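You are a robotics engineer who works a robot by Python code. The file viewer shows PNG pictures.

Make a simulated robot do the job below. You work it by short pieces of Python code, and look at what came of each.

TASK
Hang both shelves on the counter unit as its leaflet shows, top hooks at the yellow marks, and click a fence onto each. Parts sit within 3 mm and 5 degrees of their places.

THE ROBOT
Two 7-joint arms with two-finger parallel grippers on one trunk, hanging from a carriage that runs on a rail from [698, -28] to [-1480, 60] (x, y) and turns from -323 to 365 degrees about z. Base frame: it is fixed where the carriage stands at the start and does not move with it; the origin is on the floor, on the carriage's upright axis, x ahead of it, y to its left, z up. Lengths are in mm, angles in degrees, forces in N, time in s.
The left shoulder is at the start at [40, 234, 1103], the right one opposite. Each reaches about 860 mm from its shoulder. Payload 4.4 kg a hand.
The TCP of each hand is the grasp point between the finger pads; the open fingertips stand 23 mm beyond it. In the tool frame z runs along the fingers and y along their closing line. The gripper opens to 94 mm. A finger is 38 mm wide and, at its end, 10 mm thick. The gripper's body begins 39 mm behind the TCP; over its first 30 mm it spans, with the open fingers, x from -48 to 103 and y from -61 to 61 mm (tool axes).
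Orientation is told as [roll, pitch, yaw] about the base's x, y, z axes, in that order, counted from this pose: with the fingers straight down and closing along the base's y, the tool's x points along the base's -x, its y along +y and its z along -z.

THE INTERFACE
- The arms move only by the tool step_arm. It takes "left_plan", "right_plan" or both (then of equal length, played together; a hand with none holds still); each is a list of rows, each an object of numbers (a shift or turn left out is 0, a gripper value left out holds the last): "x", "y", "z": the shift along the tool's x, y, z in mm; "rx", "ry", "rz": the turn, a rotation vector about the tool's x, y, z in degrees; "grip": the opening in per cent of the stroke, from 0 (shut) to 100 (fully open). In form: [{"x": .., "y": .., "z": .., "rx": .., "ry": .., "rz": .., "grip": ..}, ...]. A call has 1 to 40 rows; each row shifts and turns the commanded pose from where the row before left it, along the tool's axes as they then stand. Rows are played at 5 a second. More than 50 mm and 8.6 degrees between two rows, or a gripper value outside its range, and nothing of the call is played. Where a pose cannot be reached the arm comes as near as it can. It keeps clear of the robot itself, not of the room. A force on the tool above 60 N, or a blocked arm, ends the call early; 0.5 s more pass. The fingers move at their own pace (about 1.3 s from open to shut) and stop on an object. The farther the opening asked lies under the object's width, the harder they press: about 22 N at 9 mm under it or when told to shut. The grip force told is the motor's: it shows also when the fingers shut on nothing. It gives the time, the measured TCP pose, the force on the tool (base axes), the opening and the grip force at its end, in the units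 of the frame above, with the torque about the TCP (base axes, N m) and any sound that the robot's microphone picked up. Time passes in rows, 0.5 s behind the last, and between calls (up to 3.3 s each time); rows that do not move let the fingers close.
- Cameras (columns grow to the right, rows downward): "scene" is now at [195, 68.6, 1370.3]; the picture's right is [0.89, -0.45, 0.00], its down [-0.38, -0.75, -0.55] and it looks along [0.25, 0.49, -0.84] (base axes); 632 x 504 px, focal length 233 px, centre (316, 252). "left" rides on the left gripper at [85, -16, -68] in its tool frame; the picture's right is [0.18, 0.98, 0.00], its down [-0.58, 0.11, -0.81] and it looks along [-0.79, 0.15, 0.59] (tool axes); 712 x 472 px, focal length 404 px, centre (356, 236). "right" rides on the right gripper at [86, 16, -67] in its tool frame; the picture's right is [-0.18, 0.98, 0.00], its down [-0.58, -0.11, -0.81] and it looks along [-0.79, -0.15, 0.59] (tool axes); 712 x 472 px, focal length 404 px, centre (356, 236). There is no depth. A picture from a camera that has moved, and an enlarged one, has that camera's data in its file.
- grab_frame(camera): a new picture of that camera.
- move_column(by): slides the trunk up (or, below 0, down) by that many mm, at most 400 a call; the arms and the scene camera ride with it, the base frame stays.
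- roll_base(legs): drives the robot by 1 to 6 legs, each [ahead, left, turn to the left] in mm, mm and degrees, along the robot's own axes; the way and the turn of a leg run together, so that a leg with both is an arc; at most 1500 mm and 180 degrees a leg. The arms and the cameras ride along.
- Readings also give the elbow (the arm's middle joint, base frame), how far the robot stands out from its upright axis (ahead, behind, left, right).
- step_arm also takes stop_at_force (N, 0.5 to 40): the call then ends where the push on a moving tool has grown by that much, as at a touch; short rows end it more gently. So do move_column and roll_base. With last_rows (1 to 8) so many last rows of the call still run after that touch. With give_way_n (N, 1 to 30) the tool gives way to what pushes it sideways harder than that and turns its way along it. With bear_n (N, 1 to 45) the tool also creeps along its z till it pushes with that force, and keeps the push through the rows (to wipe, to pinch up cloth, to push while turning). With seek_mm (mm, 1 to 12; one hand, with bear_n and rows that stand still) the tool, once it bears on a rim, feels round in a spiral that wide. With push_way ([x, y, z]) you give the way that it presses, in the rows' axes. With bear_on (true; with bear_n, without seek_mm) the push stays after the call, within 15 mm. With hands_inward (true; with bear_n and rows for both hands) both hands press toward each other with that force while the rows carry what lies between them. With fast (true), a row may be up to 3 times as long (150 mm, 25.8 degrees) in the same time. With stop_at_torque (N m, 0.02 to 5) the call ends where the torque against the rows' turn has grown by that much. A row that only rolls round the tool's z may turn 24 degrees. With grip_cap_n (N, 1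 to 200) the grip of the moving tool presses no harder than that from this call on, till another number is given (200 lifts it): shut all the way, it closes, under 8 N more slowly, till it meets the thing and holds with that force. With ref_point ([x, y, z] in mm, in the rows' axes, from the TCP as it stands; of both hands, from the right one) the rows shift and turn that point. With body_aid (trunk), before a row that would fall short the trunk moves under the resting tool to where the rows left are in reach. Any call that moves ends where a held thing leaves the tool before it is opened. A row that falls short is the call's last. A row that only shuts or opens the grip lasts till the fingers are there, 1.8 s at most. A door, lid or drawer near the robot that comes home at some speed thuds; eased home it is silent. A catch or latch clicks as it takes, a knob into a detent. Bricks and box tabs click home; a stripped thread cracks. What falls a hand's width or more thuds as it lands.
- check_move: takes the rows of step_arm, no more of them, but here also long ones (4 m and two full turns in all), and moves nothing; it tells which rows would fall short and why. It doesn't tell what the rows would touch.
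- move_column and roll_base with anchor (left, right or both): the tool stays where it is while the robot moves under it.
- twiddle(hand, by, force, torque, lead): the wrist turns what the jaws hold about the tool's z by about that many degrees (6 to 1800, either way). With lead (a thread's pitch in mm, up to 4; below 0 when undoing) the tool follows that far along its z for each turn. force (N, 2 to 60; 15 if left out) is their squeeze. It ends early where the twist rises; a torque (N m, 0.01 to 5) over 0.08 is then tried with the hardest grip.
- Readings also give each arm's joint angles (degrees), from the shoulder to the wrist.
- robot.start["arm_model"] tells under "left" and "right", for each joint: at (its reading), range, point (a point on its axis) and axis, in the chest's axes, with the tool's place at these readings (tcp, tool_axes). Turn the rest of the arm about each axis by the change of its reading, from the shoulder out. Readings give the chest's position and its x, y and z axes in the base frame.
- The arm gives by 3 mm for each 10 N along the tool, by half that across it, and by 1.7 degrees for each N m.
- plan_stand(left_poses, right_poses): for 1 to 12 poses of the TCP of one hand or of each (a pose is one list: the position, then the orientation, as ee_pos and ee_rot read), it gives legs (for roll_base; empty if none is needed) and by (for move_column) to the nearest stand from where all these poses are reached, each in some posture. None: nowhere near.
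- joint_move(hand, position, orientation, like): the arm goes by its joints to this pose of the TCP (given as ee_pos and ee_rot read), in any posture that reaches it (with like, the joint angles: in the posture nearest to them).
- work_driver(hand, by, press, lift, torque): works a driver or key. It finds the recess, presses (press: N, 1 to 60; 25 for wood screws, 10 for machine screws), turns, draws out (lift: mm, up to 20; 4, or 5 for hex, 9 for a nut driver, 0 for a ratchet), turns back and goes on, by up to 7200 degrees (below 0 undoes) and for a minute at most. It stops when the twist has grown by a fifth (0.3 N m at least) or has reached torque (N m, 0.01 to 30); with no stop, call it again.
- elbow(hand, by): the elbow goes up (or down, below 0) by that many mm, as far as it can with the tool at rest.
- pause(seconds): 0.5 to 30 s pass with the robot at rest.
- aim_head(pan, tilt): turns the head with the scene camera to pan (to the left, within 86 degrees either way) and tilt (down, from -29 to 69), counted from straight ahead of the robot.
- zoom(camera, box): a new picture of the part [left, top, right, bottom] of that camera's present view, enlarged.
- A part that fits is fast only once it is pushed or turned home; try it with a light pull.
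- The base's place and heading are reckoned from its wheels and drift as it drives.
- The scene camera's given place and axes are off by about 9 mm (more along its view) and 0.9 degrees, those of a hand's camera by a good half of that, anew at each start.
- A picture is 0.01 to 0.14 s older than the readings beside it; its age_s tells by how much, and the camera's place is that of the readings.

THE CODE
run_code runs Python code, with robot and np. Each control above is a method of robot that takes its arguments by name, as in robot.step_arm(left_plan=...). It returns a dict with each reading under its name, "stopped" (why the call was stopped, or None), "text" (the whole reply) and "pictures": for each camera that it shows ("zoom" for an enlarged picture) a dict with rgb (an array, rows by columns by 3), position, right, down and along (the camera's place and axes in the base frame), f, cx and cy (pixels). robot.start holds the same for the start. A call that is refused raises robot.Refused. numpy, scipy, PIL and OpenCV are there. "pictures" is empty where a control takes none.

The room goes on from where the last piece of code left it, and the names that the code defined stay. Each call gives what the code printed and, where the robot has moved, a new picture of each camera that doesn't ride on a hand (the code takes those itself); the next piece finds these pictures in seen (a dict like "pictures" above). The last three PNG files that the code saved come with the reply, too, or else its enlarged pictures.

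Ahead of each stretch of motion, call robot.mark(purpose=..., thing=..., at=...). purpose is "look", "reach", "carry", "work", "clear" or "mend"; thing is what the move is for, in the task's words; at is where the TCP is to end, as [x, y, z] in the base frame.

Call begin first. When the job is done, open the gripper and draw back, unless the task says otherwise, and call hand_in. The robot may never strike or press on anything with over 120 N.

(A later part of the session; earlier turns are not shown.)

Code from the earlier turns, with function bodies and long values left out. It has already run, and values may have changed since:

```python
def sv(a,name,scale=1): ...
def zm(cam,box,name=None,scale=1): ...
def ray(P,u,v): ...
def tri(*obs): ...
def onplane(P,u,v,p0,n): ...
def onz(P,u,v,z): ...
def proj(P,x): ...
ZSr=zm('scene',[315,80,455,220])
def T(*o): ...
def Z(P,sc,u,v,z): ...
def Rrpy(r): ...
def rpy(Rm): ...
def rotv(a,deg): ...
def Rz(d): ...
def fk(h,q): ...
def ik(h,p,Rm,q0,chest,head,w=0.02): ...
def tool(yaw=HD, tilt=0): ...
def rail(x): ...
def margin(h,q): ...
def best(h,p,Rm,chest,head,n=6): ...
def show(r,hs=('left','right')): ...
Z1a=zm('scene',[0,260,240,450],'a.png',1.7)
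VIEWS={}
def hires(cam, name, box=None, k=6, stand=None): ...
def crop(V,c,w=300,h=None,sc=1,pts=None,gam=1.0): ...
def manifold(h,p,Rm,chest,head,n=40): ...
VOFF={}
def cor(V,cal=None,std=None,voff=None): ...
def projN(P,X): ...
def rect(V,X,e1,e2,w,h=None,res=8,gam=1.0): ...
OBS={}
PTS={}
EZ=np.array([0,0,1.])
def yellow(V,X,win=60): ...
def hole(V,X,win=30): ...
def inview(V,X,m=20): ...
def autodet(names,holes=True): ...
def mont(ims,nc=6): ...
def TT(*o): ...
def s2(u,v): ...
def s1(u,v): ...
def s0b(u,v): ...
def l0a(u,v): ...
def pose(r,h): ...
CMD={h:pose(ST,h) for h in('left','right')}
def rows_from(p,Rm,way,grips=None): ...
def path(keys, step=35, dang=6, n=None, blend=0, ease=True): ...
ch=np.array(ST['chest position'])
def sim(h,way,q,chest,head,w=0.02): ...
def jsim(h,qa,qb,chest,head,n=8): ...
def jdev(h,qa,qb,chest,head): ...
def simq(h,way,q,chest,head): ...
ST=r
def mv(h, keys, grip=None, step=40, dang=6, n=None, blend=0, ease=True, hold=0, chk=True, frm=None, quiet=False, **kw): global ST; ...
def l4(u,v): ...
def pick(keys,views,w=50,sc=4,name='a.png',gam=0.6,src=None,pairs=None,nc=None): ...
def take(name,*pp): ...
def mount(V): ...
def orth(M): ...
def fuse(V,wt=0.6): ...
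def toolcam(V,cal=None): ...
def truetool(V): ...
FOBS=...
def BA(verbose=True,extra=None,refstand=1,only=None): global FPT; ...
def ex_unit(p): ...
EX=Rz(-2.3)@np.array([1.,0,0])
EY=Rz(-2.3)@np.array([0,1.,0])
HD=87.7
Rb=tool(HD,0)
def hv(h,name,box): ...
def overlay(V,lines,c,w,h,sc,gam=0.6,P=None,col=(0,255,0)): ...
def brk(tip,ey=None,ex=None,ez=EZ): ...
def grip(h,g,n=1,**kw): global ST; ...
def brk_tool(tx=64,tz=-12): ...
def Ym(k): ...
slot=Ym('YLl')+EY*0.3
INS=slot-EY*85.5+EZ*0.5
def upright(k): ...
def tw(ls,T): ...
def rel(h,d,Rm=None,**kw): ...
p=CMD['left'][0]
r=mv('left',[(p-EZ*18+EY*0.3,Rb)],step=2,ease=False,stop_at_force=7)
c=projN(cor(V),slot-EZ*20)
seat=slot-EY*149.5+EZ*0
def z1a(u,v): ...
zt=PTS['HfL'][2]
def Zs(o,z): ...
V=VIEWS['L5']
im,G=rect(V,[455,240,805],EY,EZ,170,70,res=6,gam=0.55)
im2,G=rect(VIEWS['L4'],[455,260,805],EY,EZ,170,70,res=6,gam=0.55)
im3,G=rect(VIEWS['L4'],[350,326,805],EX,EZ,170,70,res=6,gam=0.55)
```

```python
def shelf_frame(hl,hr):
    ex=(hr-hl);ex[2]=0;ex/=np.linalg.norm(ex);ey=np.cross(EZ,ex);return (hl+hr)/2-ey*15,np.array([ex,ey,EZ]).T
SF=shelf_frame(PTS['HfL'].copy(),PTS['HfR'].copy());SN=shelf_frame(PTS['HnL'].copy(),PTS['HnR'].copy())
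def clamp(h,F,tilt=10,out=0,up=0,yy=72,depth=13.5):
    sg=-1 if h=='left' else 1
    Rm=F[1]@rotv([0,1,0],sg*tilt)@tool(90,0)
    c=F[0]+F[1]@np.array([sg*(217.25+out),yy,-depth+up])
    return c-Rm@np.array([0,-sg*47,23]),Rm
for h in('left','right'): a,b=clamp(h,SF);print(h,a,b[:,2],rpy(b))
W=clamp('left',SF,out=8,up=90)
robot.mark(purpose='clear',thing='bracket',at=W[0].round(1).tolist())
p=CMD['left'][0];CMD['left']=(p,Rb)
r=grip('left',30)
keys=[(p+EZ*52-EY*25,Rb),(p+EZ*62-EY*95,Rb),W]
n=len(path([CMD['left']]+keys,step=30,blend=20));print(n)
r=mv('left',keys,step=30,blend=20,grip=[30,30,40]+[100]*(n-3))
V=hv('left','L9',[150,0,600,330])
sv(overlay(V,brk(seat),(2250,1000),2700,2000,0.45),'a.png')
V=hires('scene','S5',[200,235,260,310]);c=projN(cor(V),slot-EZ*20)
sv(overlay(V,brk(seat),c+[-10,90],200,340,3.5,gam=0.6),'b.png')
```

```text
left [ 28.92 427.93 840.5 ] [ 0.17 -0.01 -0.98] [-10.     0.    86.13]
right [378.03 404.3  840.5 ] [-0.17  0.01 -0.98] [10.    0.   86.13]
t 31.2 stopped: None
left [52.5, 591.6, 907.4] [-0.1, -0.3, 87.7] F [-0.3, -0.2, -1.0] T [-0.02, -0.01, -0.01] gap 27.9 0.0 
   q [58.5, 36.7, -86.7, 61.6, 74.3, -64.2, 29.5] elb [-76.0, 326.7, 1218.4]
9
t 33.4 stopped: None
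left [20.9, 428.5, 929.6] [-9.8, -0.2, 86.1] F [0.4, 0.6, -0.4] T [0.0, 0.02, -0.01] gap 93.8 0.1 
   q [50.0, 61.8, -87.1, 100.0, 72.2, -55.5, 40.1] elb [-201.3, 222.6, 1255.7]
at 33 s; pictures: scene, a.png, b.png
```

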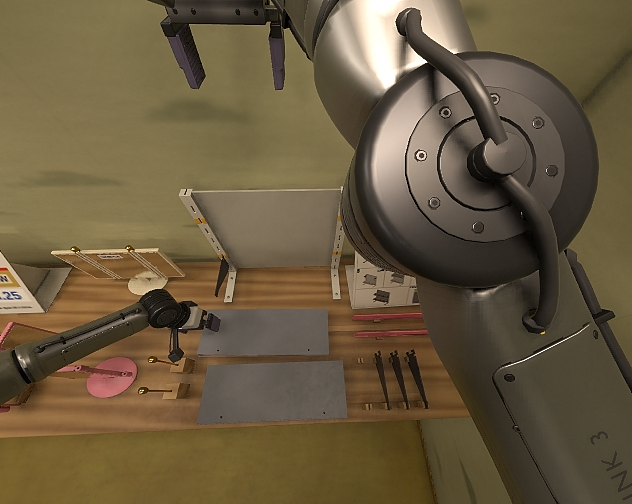

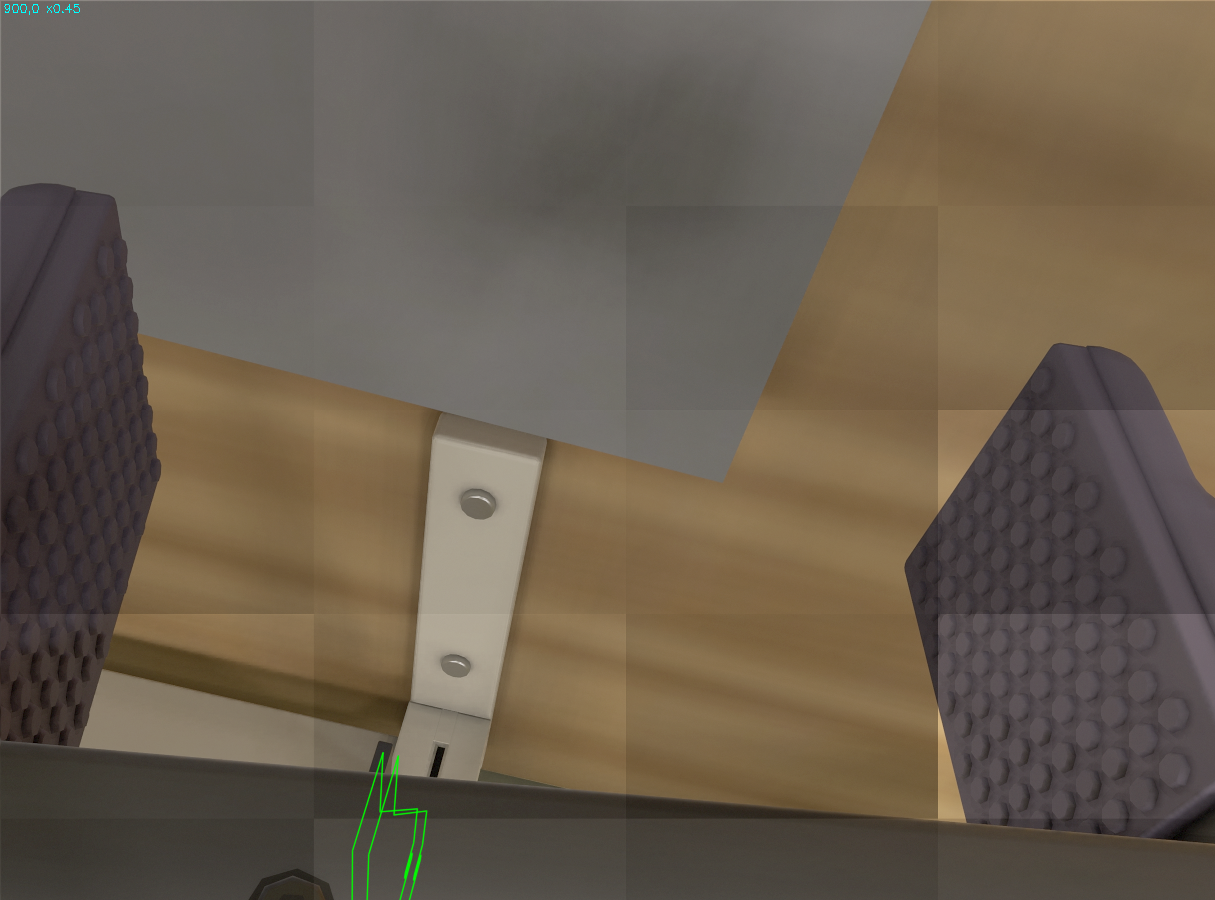

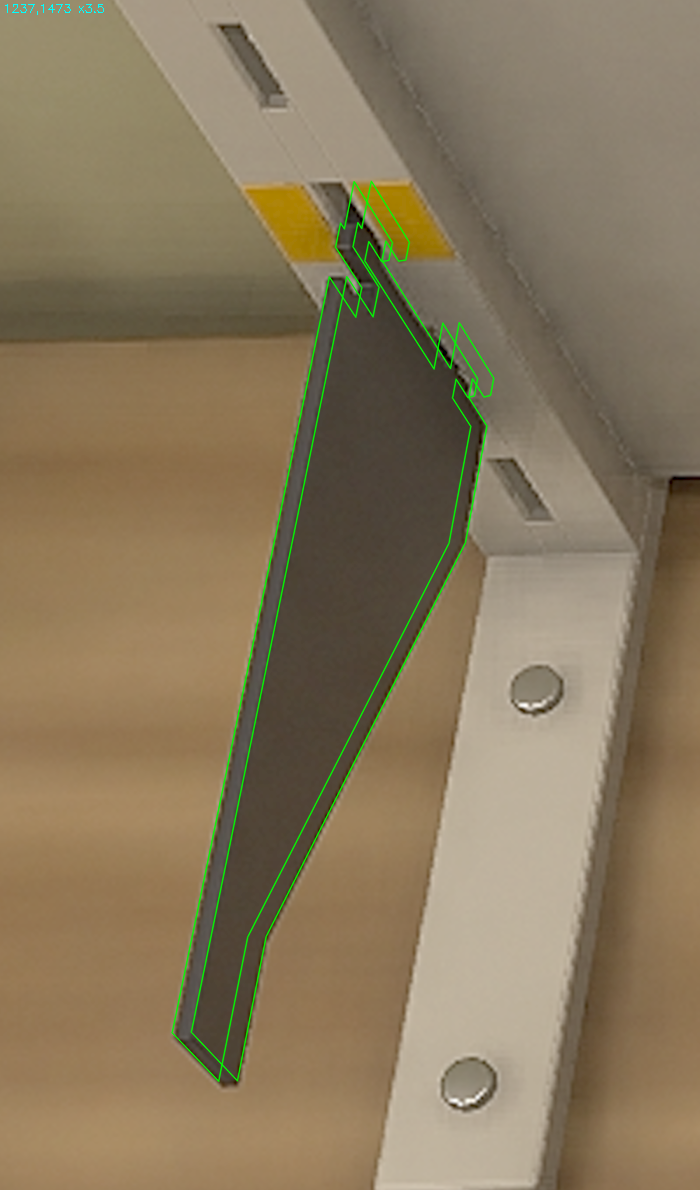

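```python
qr0=np.array(ST['right_joint angles']);print(qr0)
T4=PTS['T1']+EX*165;G4=T4+EY*64-EZ*12;print(G4, PTS['K4']-EY*159.2)
for tg in (G4+[0,0,100],[600,330,1100],[560,380,1180],[500,420,1250]):
  for like in([-20,36,-8,128,-150,98,-155],[10,25,-25,125,-150,105,-150],[40,25,-50,120,-130,100,-140]):
    qm,e,pp=ik('right',tg,Rb,np.array(like,float),ch,86)
    way=path([(tg,Rb),(G4+[0,0,100],Rb),(G4,Rb)],step=46,blend=30)
    qs,es,el=simq('right',way,qm,ch,86)
    print(np.round(tg),qm.round(0),round(e,1),np.round(jdev('right',qr0,qm,ch,86)),'then',es.max().round(1),qs[-1].round(0),min(margin('right',q) for q in qs).round(0),el[:,0].max().round(0))
```

```text
[ 120.7  -20.7  -92.1   15.   -68.9  114.  -140.3]
[682.65 226.09 846.02] [680.03 162.3  856.05]
[683. 226. 946.] [ -21.   37.   -6.  128. -148.   98. -156.] 0.0 [231.  22.] then 0.0 [ -20.   33.  -12.  112. -154.   83. -161.] 10.0 781.0
[683. 226. 946.] [ -20.   40.   -8.  128. -147.   96. -153.] 0.0 [230.  23.] then 0.0 [ -19.   35.  -14.  112. -153.   82. -159.] 11.0 793.0
[683. 226. 946.] [   8.   69.  -54.  128. -136.   73. -124.] 0.0 [234.  21.] then 0.0 [   6.   59.  -58.  112. -143.   64. -129.] 21.0 904.0
[ 600  330 1100] [  27.   47.  -39.  132. -121.  112. -121.] 0.0 [140.   1.] then 0.0 [  -3.   56.  -45.  112. -144.   68. -135.] 5.0 898.0
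[ 600  330 1100] [  27.   47.  -39.  132. -121.  112. -121.] 0.0 [140.   1.] then 0.0 [  -3.   56.  -45.  112. -144.   68. -135.] 5.0 898.0
[ 600  330 1100] [  29.   48.  -40.  132. -120.  111. -121.] 0.0 [140.   1.] then 0.0 [  -1.   56.  -48.  112. -144.   67. -134.] 6.0 901.0
[ 560  380 1180] [  54.   44.  -53.  127. -106.  112. -110.] 0.0 [102.   0.] then 0.0 [  14.   61.  -69.  112. -142.   61. -124.] 4.0 917.0
[ 560  380 1180] [  54.   44.  -53.  127. -106.  112. -110.] 0.0 [102.   0.] then 0.0 [  14.   61.  -69.  112. -142.   61. -124.] 4.0 917.0
[ 560  380 1180] [  54.   44.  -53.  127. -106.  112. -110.] 0.0 [102.   0.] then 0.0 [  14.   61.  -69.  112. -142.   61. -124.] 4.0 917.0
[ 500  420 1250] [  71.   35.  -62.  118.  -96.  112. -104.] 0.0 [72.  0.] then 0.0 [  25.   63.  -82.  112. -142.   57. -119.] 3.0 921.0
[ 500  420 1250] [  71.   35.  -62.  118.  -96.  112. -104.] 0.0 [72.  0.] then 0.0 [  25.   63.  -82.  112. -142.   57. -119.] 3.0 921.0
[ 500  420 1250] [  71.   35.  -62.  118.  -96.  112. -104.] 0.0 [72.  0.] then 0.0 [  25.   63.  -82.  112. -142.   57. -119.] 3.0 921.0
at 33 s; pictures: none, as the robot has not moved
```

```python
qF=ik('right',G4+[0,0,100],Rb,np.array([-21,37,-6,128,-148,98,-156.]),ch,86)[0]
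jsim('right',qr0,qF,ch,86)
for tg in ([420,500,1330],[480,440,1250],[520,400,1200]):
    way=path([CMD['right'],(tg,Rb)],step=46)
    qs,es,el=simq('right',way,qr0,ch,86)
    print(tg,es.max().round(1),qs[-1].round(0),el[-1].round(0),np.round(jdev('right',qs[-1],qF,ch,86)),robot.check_move(right_plan=rows_from(*CMD['right'],way))['text'])
jsim('right',qs[-1],qF,ch,86)
```

```text
[ 284.  567. 1536.] z [-0. -0. -1.] elb [ 431.  312. 1555.] wr [ 284.  567. 1698.]
   [ 296.  592. 1388.] z [-0.03 -0.21 -0.98] elb [ 479.  363. 1468.] wr [ 301.  626. 1546.]
   [ 312.  582. 1260.] z [-0.1  -0.34 -0.93] elb [ 527.  382. 1364.] wr [ 329.  638. 1411.]
   [ 339.  552. 1153.] z [-0.21 -0.4  -0.89] elb [ 575.  363. 1256.] wr [ 374.  617. 1297.]
   [ 383.  510. 1063.] z [-0.33 -0.38 -0.86] elb [ 622.  306. 1159.] wr [ 436.  572. 1203.]
   [446. 454. 991.] z [-0.39 -0.3  -0.87] elb [ 667.  220. 1087.] wr [ 510.  503. 1132.]
   [525. 384. 941.] z [-0.36 -0.19 -0.91] elb [ 710.  116. 1050.] wr [ 583.  415. 1089.]
   [608. 303. 924.] z [-0.22 -0.09 -0.97] elb [ 750.   10. 1052.] wr [ 644.  318. 1081.]
   [683. 226. 946.] z [ 0.  0. -1.] elb [ 788.  -83. 1090.] wr [ 683.  226. 1108.]
[420, 500, 1330] 0.0 [ 108.   22.  -96.   94.  -74.   89. -111.] [ 707.  344. 1488.] [114.   0.] every row is in reach
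[480, 440, 1250] 0.0 [ 103.   34. -101.  113.  -82.   83. -105.] [ 780.  315. 1449.] [99.  0.] every row is in reach
[520, 400, 1200] 0.0 [  99.   42. -105.  122.  -89.   79. -103.] [ 821.  288. 1423.] [96.  0.] every row is in reach
   [ 520.  400. 1200.] z [ 0. -0. -1.] elb [ 821.  288. 1423.] wr [ 520.  400. 1362.]
   [ 490.  393. 1170.] z [-0.1   0.01 -1.  ] elb [ 817.  292. 1352.] wr [ 506.  392. 1331.]
   [ 471.  386. 1144.] z [-0.2   0.02 -0.98] elb [ 813.  279. 1281.] wr [ 504.  383. 1303.]
   [ 467.  380. 1119.] z [-0.28  0.04 -0.96] elb [ 809.  248. 1215.] wr [ 512.  373. 1274.]
   [ 478.  373. 1089.] z [-0.33  0.08 -0.94] elb [ 804.  201. 1158.] wr [ 532.  361. 1242.]
   [ 508.  360. 1054.] z [-0.33  0.11 -0.94] elb [ 800.  140. 1115.] wr [ 560.  343. 1207.]
   [ 553.  335. 1015.] z [-0.27  0.12 -0.96] elb [ 796.   70. 1088.] wr [ 597.  316. 1170.]
   [613. 291. 976.] z [-0.16  0.09 -0.98] elb [ 792.   -6. 1079.] wr [ 638.  277. 1135.]
   [683. 226. 946.] z [ 0.  0. -1.] elb [ 788.  -83. 1090.] wr [ 683.  226. 1108.]
at 33 s; pictures: scene
```

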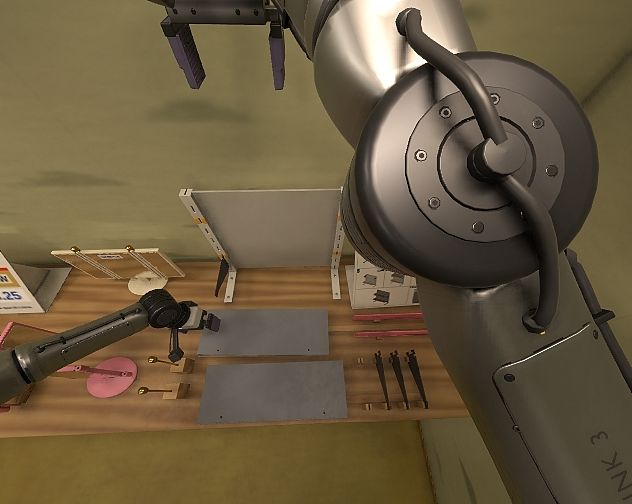

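```python
robot.mark(purpose='reach',thing='bracket',at=G4.round(1).tolist())
r=mv('right',[([470,440,1260],Rb)],step=42)
V=hv('right','R3',[0,0,712,390])
sv(crop(V,(2136,1170),4272,2340,0.33,gam=0.7),'a.png')
ims=autodet(['R3'],holes=False)
```

```text
t 36.0 stopped: None
right [472.8, 440.4, 1256.6] [0.3, 0.1, 87.5] F [0.5, 0.1, 0.1] T [-0.03, 0.01, 0.0] gap 94.1 0.1 
   q [102.9, 33.7, -99.7, 112.3, -80.8, 83.3, -104.3] elb [775.0, 318.6, 1452.1]
R3 YRl [(array([465.3, 658.9, 919.9]), 266), (array([483.7, 658.2, 919.8]), 268)]
R3 YRu [(array([ 465.1,  658.9, 1118.9]), 270), (array([ 483.6,  658.2, 1118.8]), 269)]
at 36 s; pictures: scene, a.png
```

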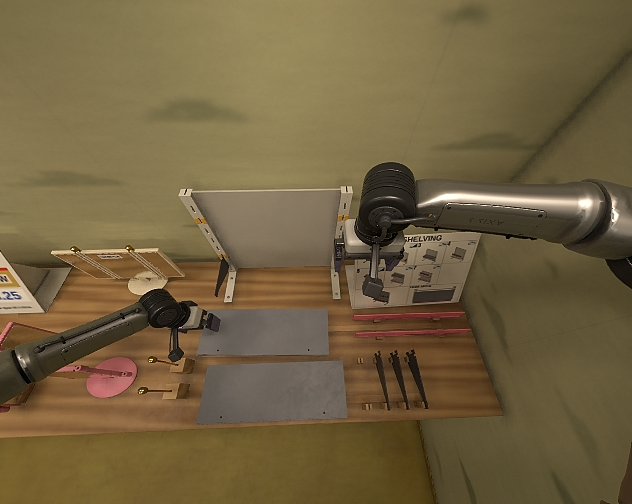

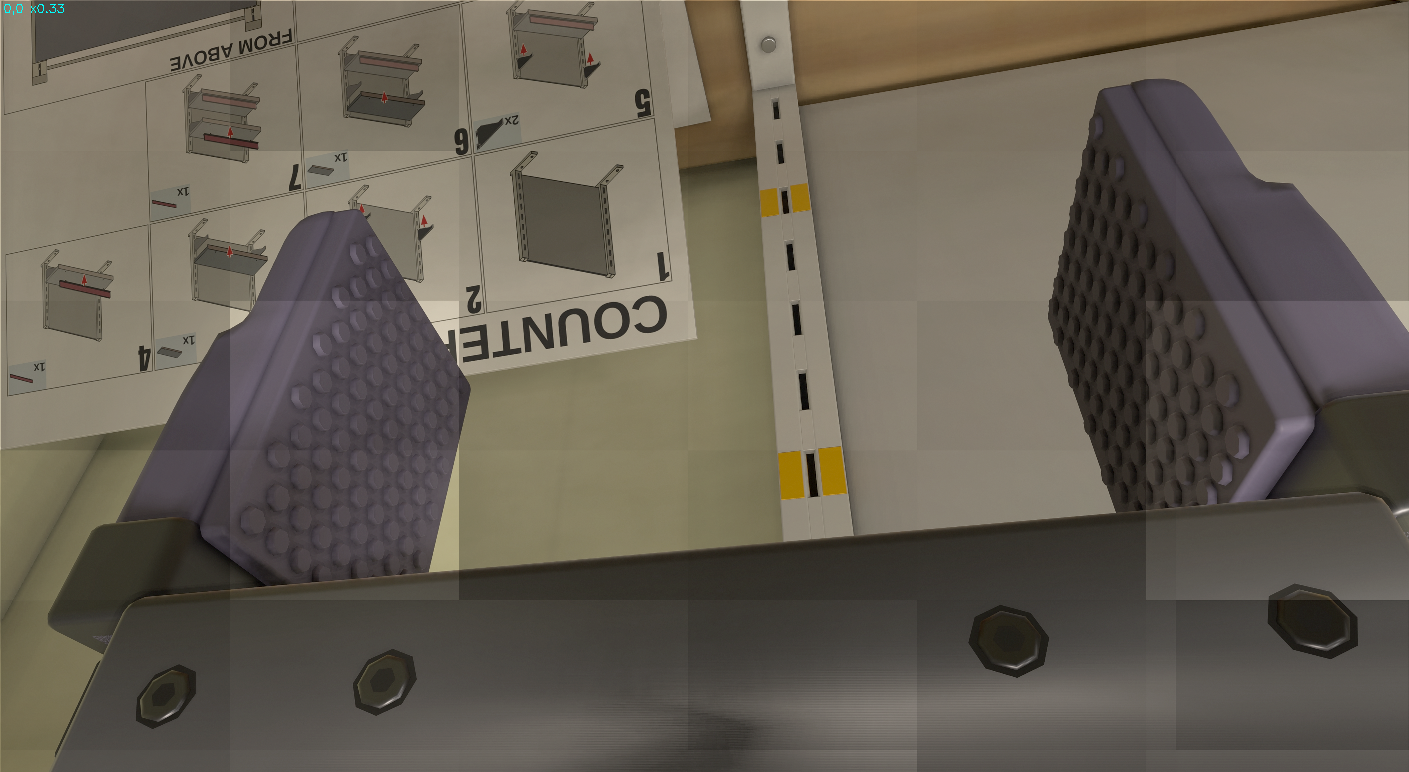

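```python
V=hires('scene','S6',[[320,180,500,345],[190,240,340,425]])
tg=G4+[0,0,100]
r=robot.joint_move(hand='right',position=tg.tolist(),orientation=[0,0,HD],like=qF.tolist());ST=r
show(r,['right']);CMD['right']=(tg,Rb)
V=hv('right','R4',[0,0,712,340])
sv(crop(V,(2136,1020),4272,2040,0.33,gam=0.6),'a.png')
```

```text
t 41.1 stopped: None
right [682.2, 225.8, 946.8] [-0.1, -0.1, 87.9] F [-0.5, -0.1, 0.0] T [0.0, 0.02, 0.02] gap 94.1 0.0 
   q [-19.9, 42.0, -9.5, 127.8, -145.6, 94.6, -151.2] elb [812.5, -75.7, 1109.0]
at 41 s; pictures: scene, a.png
```

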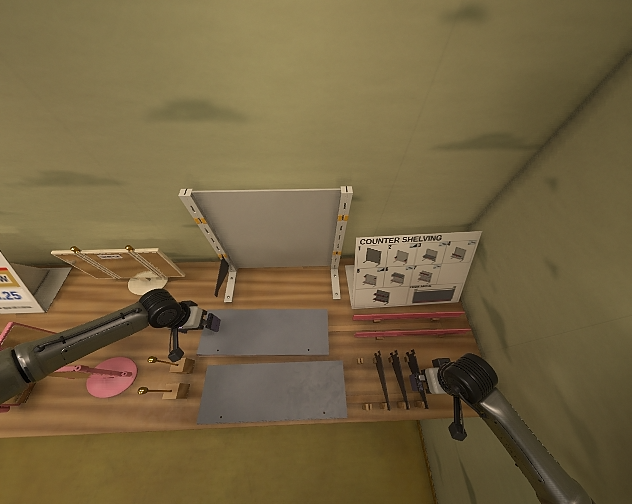

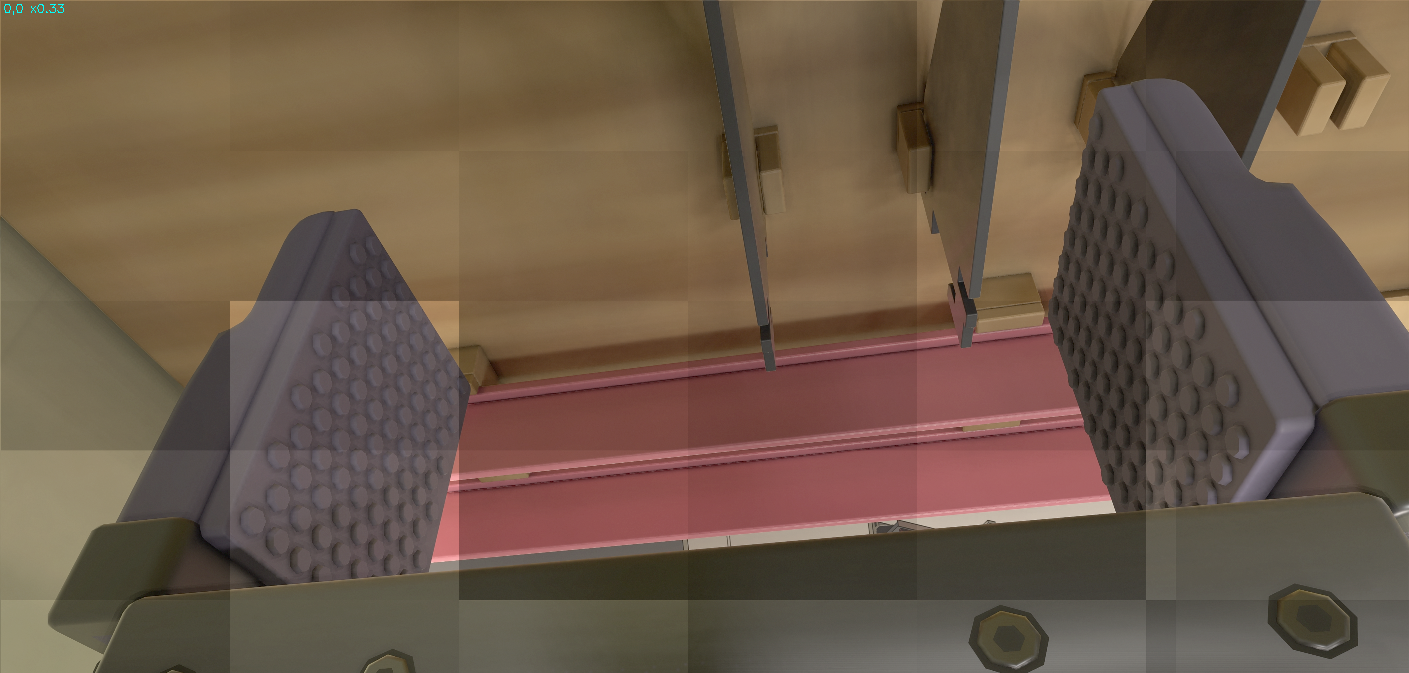

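```python
V=hires('scene','S7',[320,180,500,345])
ims=autodet(['S7'],holes=False);ims=autodet(['S6'])
V=VIEWS['R4'];ims=[];cs=[(770/.33,369/.33),(965/.33,346/.33),(975/.33,296/.33),(764/.33,325/.33),(335/.33,211/.33),(1132/.33,83/.33)]
for c in cs: ims.append(crop(V,c,100,100,3,gam=0.5))
sv(mont(ims,3),'a.png')
sv(crop(VIEWS['S7'],(2460,1575),1080,990,1.1,gam=0.8),'b.png')
```

```text
S7 YLu [(array([  49.2,  671.5, 1124.8]), 168), (array([  67.7,  670.8, 1125.5]), 177)]
S7 YRl [(array([465. , 658.9, 921.5]), 261), (array([483.4, 658.2, 921.5]), 265)]
S7 YRu [(array([ 465.1,  658.9, 1120.4]), 263), (array([ 483.6,  658.2, 1120.6]), 270)]
S6 YLl [(array([ 49.6, 671.4, 928.4]), 252), (array([ 67.9, 670.7, 927.9]), 259)]
S6 YLu [(array([  49.1,  671.5, 1124.4]), 165), (array([  67.5,  670.8, 1125.1]), 179)]
S6 YRu [(array([ 465.1,  658.9, 1120.3]), 265), (array([ 483.2,  658.2, 1121.6]), 235)]
S6 HfL (array([ 49.68, 369.51, 822.76]), np.float64(27.359375))
S6 HfR (array([349.18, 349.22, 822.76]), np.float64(27.796875))
S6 HnL (array([ 85.32, 185.61, 822.76]), np.float64(27.796875))
S6 HnR (array([385.24, 173.7 , 822.76]), np.float64(27.515625))
at 41 s; pictures: a.png, b.png
```

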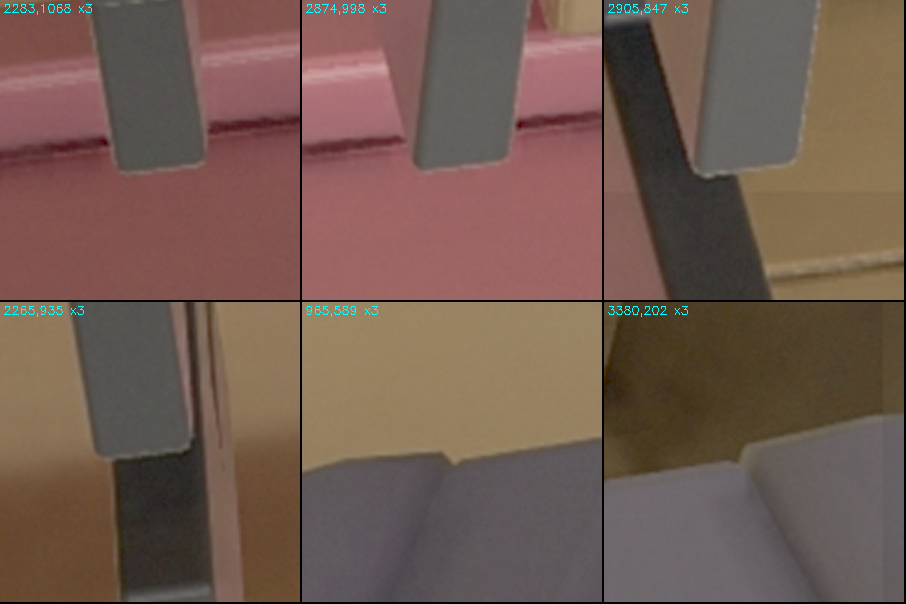

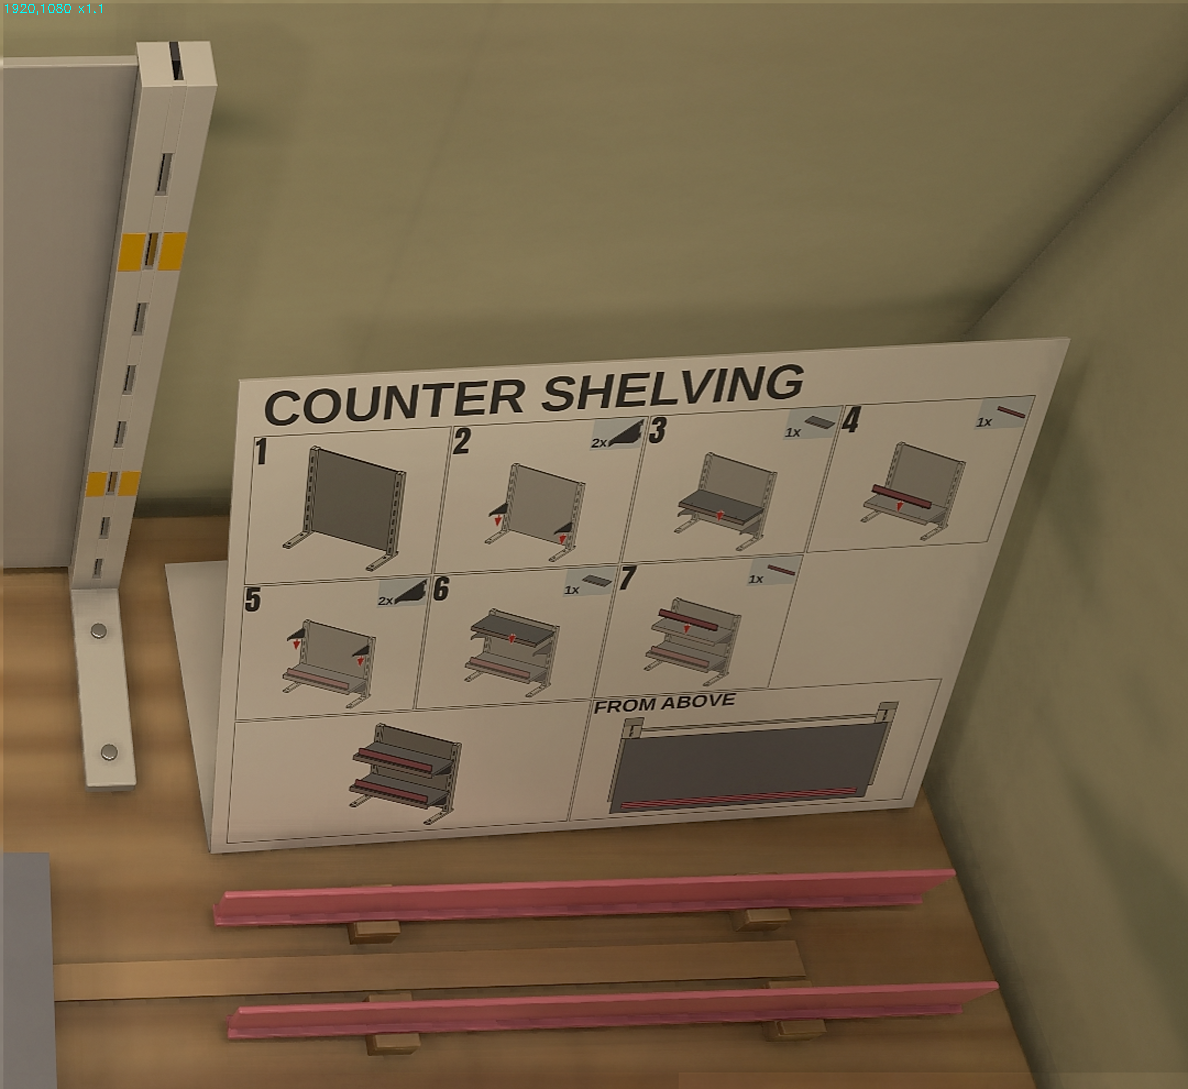

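```python
for n,k in [('S7','YLu'),('S6','YLu'),('S6','YRu'),('S6','YLl')]:
    for sx in 'ab': OBS.pop((n,k+sx),None)
OBS[('R4','K4')]=np.array([2283+161/3,1068+167/3]);OBS[('R4','K3')]=np.array([2874+(462-302)/3,998+165/3]);OBS[('R4','N3')]=np.array([2905+(749-604)/3,847+169/3])
FOBS+=[('R4',-1,(965+(445-302)/3,589+(454-302)/3)),('R4',1,(3380+(746-604)/3,202+(447-302)/3))]
def s7(u,v): return ('S7',1920+u/1.1,1080+v/1.1)
VIEWS['S0r']=dict(ZSr,cam='scene',stand=0,name='S0r');VOFF['S0r']=VOFF['S0b']
for k,ob in dict(LfT=[s7(240,380),('S0r',96,125),('R3',696/.33,338/.33)],LfB=[s7(210,853),('S0r',160,488),('L0b',66/1.5,215/1.5),s1(498,163)]).items():
    PTS[k]=TT(*ob)[0]
    for n,u,v in ob: OBS[(n,k)]=np.array([u,v])
BA(extra=ex_unit,only=['R','K','Y','Lf','T','S7'])
for n in('R3','R4'): a,b=truetool(VIEWS[n]);print(n,a,rpy(b),VIEWS[n]['tcp'][0])
print('table right edge',Zs(s7(930,810),779),Zs(s7(1030,1080),779))
```

```text
cost 24.0 nres 317
scene [ 0.02  0.79  0.03  3.96  3.09 -7.5 ] +- [0.05 0.05 0.05 0.73 0.98 0.92]
left [-0.18 -0.22  0.27 -2.16  2.11  0.92] +- [0.07 0.06 0.03 0.24 0.81 0.86]
right [-0.56  0.23 -0.36 -3.49  5.44  7.2 ] +- [0.1  0.08 0.05 0.28 0.82 0.86]
stand 0 [ 0.48 -0.56  0.01] +- [0.66 0.55 0.04]
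finger res [[-0.7, -0.5], [-0.4, 0.1], [0.5, 0.2], [0.6, 0.3], [0.1, 0.0], [-0.7, -0.1]] [19.53  4.25 23.27]
S7 voff [-0.    0.01 -0.    0.06  0.03 -0.  ] bad: {}
K1 [521.95 327.87 856.08] +- [0.36 0.86 0.9 ] 5
K3 [631.74 323.52 856.06] +- [0.39 0.87 0.9 ] 5
K4 [686.71 321.4  856.09] +- [0.44 0.89 0.91] 5
LfB [523.31 488.82 783.58] +- [0.77 1.11 2.01] 4
LfT [ 523.92  637.37 1045.2 ] +- [0.58 1.47 1.5 ] 3
T1 [515.4  168.81 858.14] +- [0.49 0.87 0.91] 4
YLla [ 46.49 677.47 918.4 ] +- [0.46 0.99 0.91] 6
YLlb [ 64.99 676.75 918.38] +- [0.46 0.99 0.9 ] 6
YLua [  46.51  677.49 1118.38] +- [0.47 1.   0.89] 4
YLub [  64.99  676.74 1118.34] +- [0.47 0.99 0.89] 4
YRla [466.22 660.6  918.38] +- [0.45 0.84 0.9 ] 7
YRlb [484.69 659.84 918.4 ] +- [0.45 0.84 0.89] 7
YRua [ 466.26  660.49 1118.35] +- [0.43 0.97 0.95] 3
YRub [ 484.76  659.84 1118.27] +- [0.43 0.98 0.95] 3
R3 [ 472.52  440.63 1257.86] [ 0.32  0.07 87.53] [ 472.8  440.4 1256.6]
R4 [681.85 225.9  945.86] [-0.11 -0.11 87.82] [682.2 225.8 946.8]
table right edge [955.93 485.28 779.  ] [948.66 333.42 779.  ]
at 41 s; pictures: none, as the robot has not moved
```

```python
T4=PTS['K4']-EY*159.2+EZ*2;G4=T4+EY*64-EZ*12;print(G4)
robot.mark(purpose='reach',thing='bracket',at=G4.round(1).tolist())
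r=mv('right',[(G4,Rb)],frm=truetool(VIEWS['R4']),n=11,grip=35)
V=hv('right','R5',[150,0,712,330])
ls=sum([brk(T4-EX*55*i) for i in range(2)],[])
sv(overlay(V,ls,(2580,1000),3380,2000,0.4),'a.png')
```

```text
[682.89 226.28 846.09]
t 43.6 stopped: None
right [684.3, 226.3, 848.0] [-0.1, -0.1, 87.9] F [0.1, -0.1, -0.2] T [0.01, -0.01, -0.02] gap 33.3 0.0 
   q [-14.4, 46.3, -26.5, 111.9, -148.0, 75.6, -146.8] elb [828.1, -48.4, 1115.8]
at 44 s; pictures: scene, a.png
```

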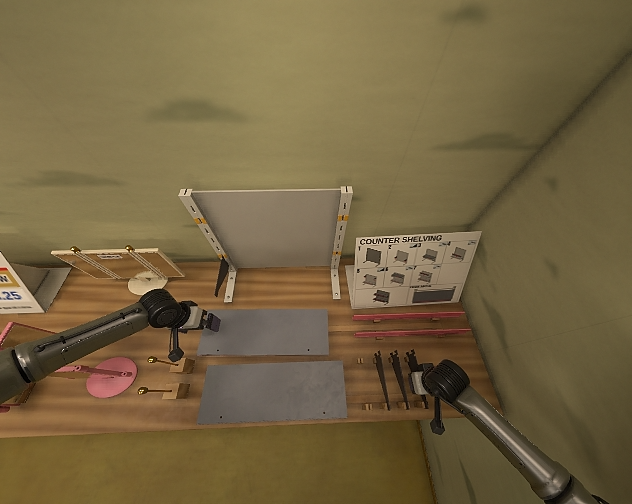

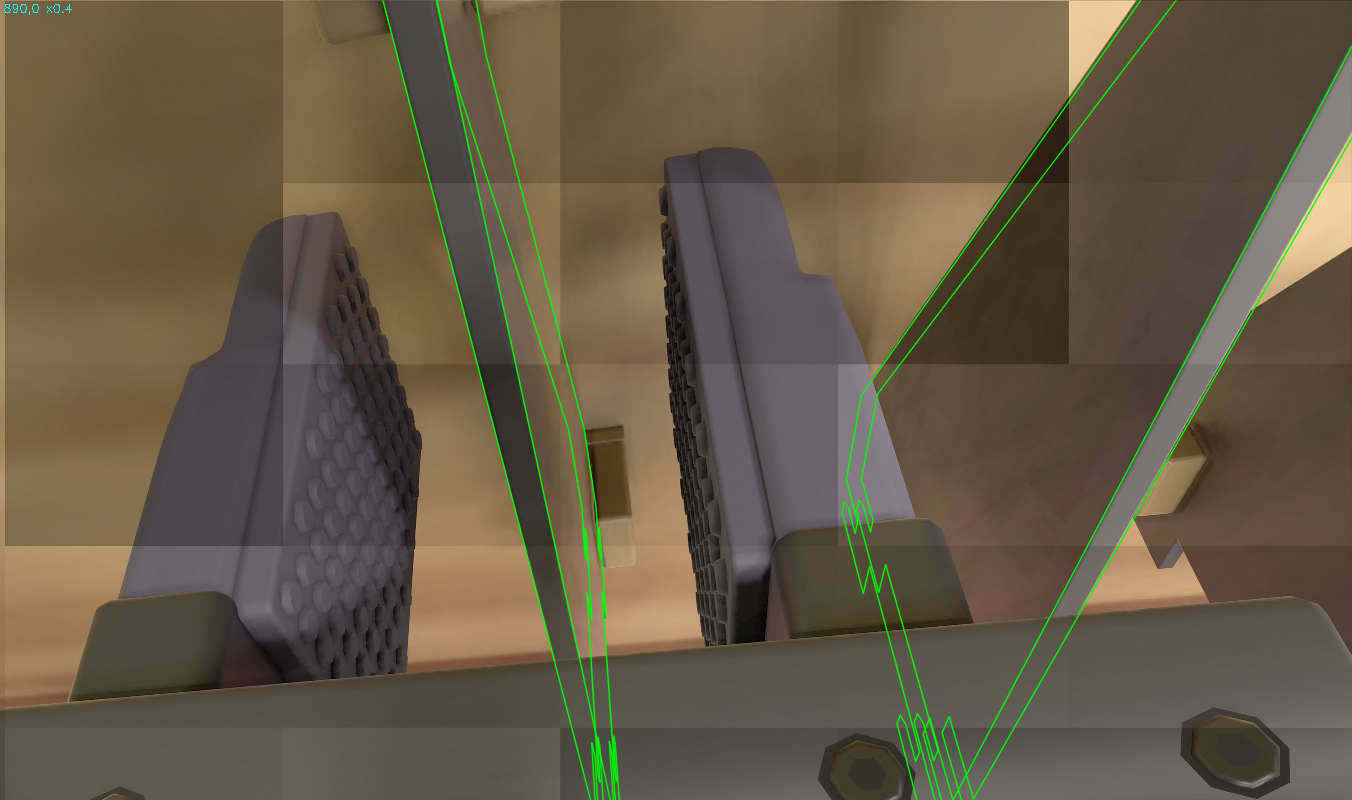

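```python
T5=truetool(VIEWS['R5']);print(T5[0],rpy(T5[1]))
T3=truetool(VIEWS['L3'])
def s3(u,v): return ('S3',780+u/1.3,1440+v/1.3)
def intool(o,T,ax,val):
    n=T[1][:,ax];X=onplane(cor(VIEWS[o[0]]),o[1],o[2],T[0]+n*val,n);return T[1].T@(X-T[0])
for q in[(770,643),(338,640),(797,470),(780,422)]: print(q,intool(s3(*q),T3,2,-39),intool(s3(*q),T3,2,-50))
# plate's near lower corners in the hand camera, against the head picture
for nm,(u,v) in dict(a=(140/1.5*6,405/1.5*6),b=(978/1.5*6,478/1.5*6),c=(45/1.5*6,608/1.5*6),d=(1056/1.5*6,650/1.5*6)).items():
    Tc=toolcam(VIEWS['L3']);print(nm,[onplane(Tc,u,v,[x,0,0],[1,0,0]) for x in(26,29,32)])
V=hires('scene','S8',[400,340,500,450]);sv(crop(V,(2680,2370),560,620,1.8,gam=0.7),'a.png')
im,G=rect(VIEWS['S3'],T3[0]+EZ*45,EX,EY,260,260,res=4,gam=0.7);sv(im,'b.png')
```

```text
[684.09 226.37 847.19] [-0.08 -0.15 87.83]
(770, 643) [ 25.48 -47.98 -39.  ] [ 28.61 -51.79 -50.  ]
(338, 640) [ 21.4   60.34 -39.  ] [ 24.63  53.96 -50.  ]
(797, 470) [-20.19 -47.64 -39.  ] [-15.98 -51.46 -50.  ]
(780, 422) [-33.92 -40.97 -39.  ] [-29.38 -44.95 -50.  ]
a [array([ 26.  , -46.95, -38.56]), array([ 29.  , -45.43, -40.19]), array([ 32.  , -43.91, -41.82])]
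b [array([ 26. ,  47.5, -38.8]), array([ 29.  ,  44.1 , -40.42]), array([ 32.  ,  40.7 , -42.04])]
c [array([ 26.  , -47.28, -57.63]), array([ 29.  , -45.74, -58.26]), array([ 32. , -44.2, -58.9])]
d [array([ 26.  ,  47.22, -57.87]), array([ 29.  ,  43.83, -58.49]), array([ 32.  ,  40.45, -59.12])]
at 44 s; pictures: a.png, b.png
```

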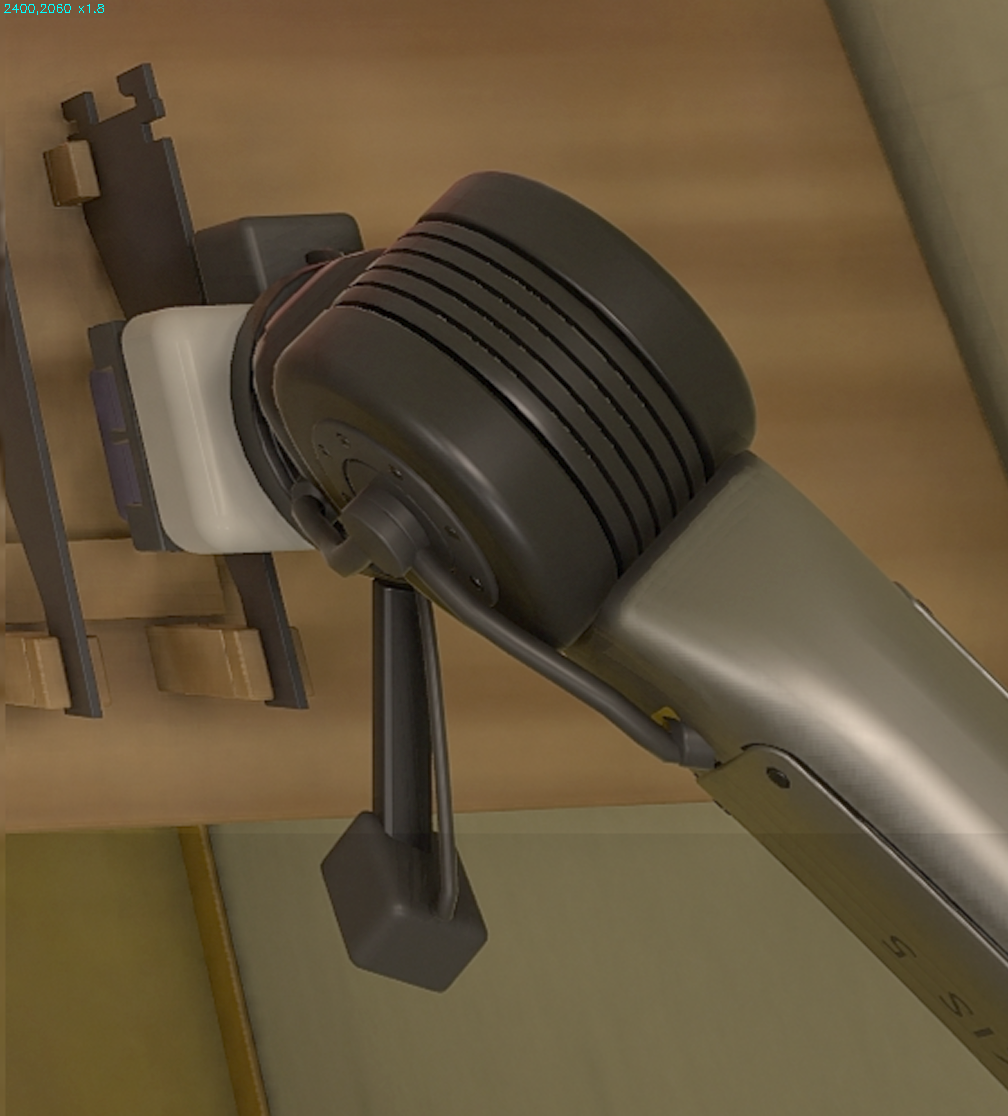

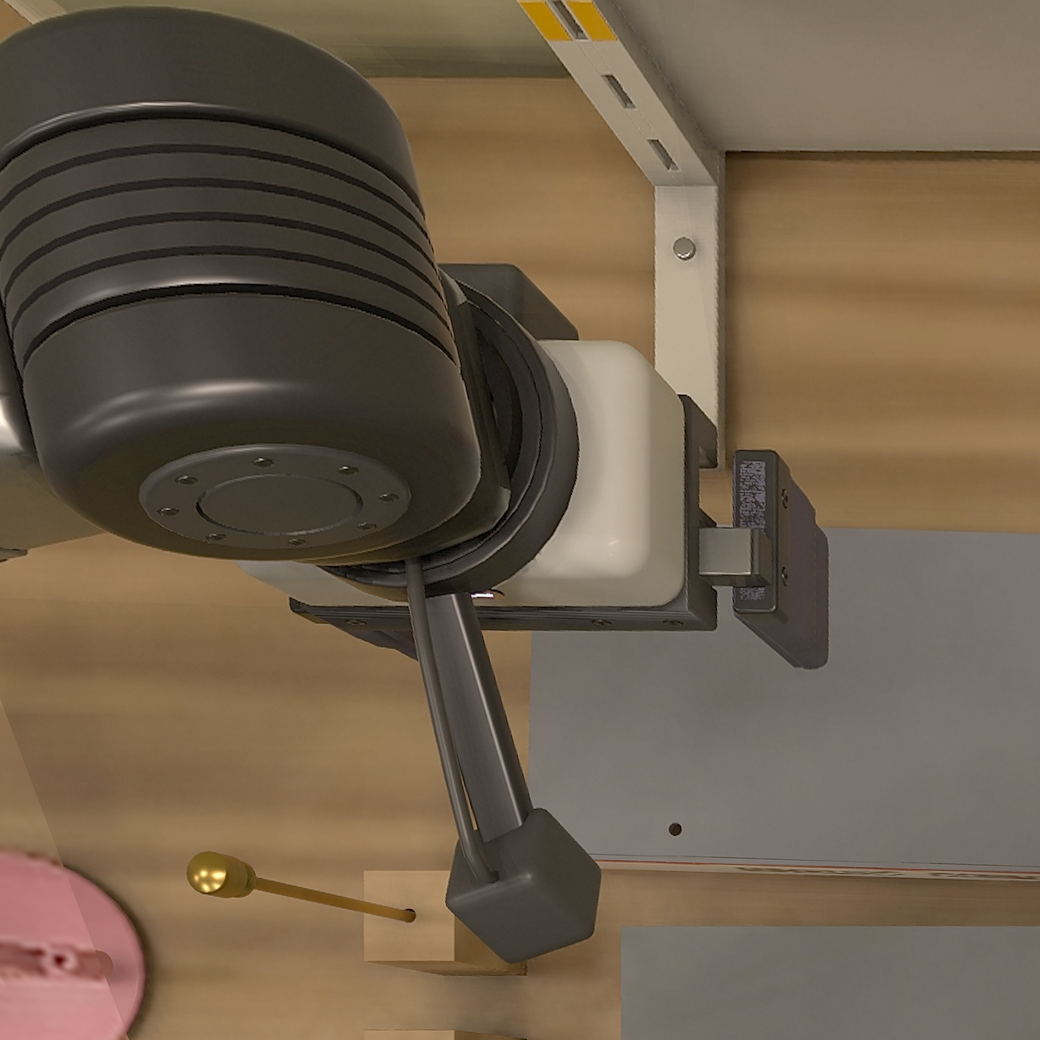

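```python
r=grip('right',0)
tx=(T5[0]-T4)@EY;tz=-(T4-T5[0])[2];print('tip in tool',tx,tz)
slot=Ym('YRl')+EY*0.3
INS=slot-EY*(149.5-tx)+EZ*(12.5+tz);PRE=INS-EY*24;print(INS)
robot.mark(purpose='carry',thing='bracket',at=(INS-EZ*12.5).round(1).tolist())
p0=CMD['right'][0]
keys=[(p0+[0,0,60],Rb),(p0+[-25,20,105],Rb),(PRE-EY*130+[0,0,25],Rb),(PRE-EY*40-EX*1,Rb),(PRE,Rb)]
way=path([CMD['right']]+keys,step=32,blend=22)
qs,es,el=simq('right',way,ST['right_joint angles'],ch,86);print(len(way),es.max(),qs[-1].round(0),el[:,0].max(),el[-1],min(margin('right',q) for q in qs))
print(np.array([w[0] for w in way]))
```

```text
t 44.6 stopped: None
right [684.0, 226.4, 846.8] [0.0, -0.1, 87.9] F [-1.4, 0.6, 0.4] T [0.02, 0.0, -0.01] gap 2.7 22.4 
   q [-14.4, 46.3, -26.5, 111.9, -148.0, 75.6, -146.8] elb [828.1, -48.4, 1115.8]
tip in tool 64.13839250422865 -10.902531324597135
[472.04 575.23 919.99]
20 0.0014912576611449185 [  38.    7.  -41.   64. -152.   91. -149.] 847.7863832101776 [ 612.21  257.06 1103.54] 10.171102182674929
[[683.69 226.47 850.23]
 [683.69 226.47 862.16]
 [683.69 226.47 882.05]
 [680.31 229.18 908.5 ]
 [667.63 239.32 935.09]
 [649.45 254.9  950.02]
 [626.22 275.92 950.2 ]
 [602.66 297.29 949.43]
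 [579.1  318.65 948.67]
 [555.54 340.02 947.9 ]
 [531.98 361.39 947.14]
 [508.42 382.76 946.37]
 [484.86 404.12 945.6 ]
 [468.23 428.12 942.64]
 [466.93 457.93 934.82]
 [467.82 488.57 926.31]
 [468.88 515.66 920.95]
 [470.04 535.37 919.99]
 [470.82 547.28 919.99]
 [471.08 551.25 919.99]]
at 45 s; pictures: scene
```

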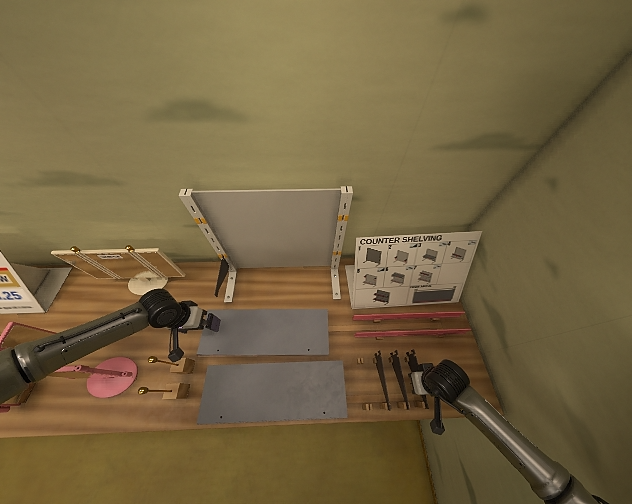

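```python
print(ST['stands out'],ST['right_elbow'])
print(el[:8].round(0))
print('wall at floor',Zs(('S2',421*6,425*6),0),Zs(('S2',437*6,500*6),0))
```

```text
[477.0, 94.0, 621.0, 580.0] [828.1, -48.4, 1115.8]
[[ 829.  -47. 1116.]
 [ 834.  -48. 1120.]
 [ 841.  -48. 1127.]
 [ 848.  -44. 1134.]
 [ 846.  -32. 1130.]
 [ 835.  -14. 1117.]
 [ 815.    9. 1097.]
 [ 793.   33. 1081.]]
wall at floor [964.94  33.83   0.  ] [ 949.97 -270.97    0.  ]
at 45 s; pictures: none, as the robot has not moved
```

```python
r=robot.elbow(hand='right',by=-45);ST=r;show(r,['right']);print(r['stands out'])
qs,es,el=simq('right',way,ST['right_joint angles'],ch,86);print(len(way),es.max(),qs[-1].round(0),el[:,0].max(),el[-1],min(margin('right',q) for q in qs))
if el[:,0].max()<815:
    r=mv('right',keys,step=32,blend=22)
    V=hv('right','R6',[200,0,560,330])
    T6=truetool(V);print(T6[0],rpy(T6[1]))
    sv(overlay(V,tw(brk_tool(tx,tz),T6)+upright('YRl'),(2250,1000),2200,2000,0.5),'a.png')
    V=hires('scene','S9',[310,200,400,320]);c=projN(cor(V),slot-EZ*20)
    sv(overlay(V,upright('YRl')+tw(brk_tool(tx,tz),T6),c+[40,90],400,500,2.4,gam=0.6),'b.png')
```

```text
t 45.8 stopped: None
right [684.0, 226.1, 846.8] [0.0, -0.1, 87.9] F [-0.6, -0.4, 2.4] T [-0.08, 0.05, 0.01] gap 2.7 22.1 
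   q [-20.6, 32.0, -10.3, 112.0, -154.7, 83.9, -161.9] elb [760.6, -85.6, 1072.8]
[477.0, 112.0, 621.0, 506.0]
20 0.0014725970773658418 [  35.    3.  -33.   64. -160.   93. -154.] 772.461219032531 [ 590.66  247.08 1092.78] 3.0000000000000284
t 50.0 stopped: None
right [471.3, 550.0, 920.5] [0.0, 0.0, 87.9] F [0.4, -0.7, -1.5] T [-0.05, 0.0, 0.02] gap 2.7 22.7 
   q [44.8, 12.7, -57.8, 64.4, -137.1, 85.5, -141.1] elb [645.8, 279.6, 1133.1]
[470.63 549.61 919.82] [-0.01  0.03 87.83]
at 50 s; pictures: scene, a.png, b.png
```

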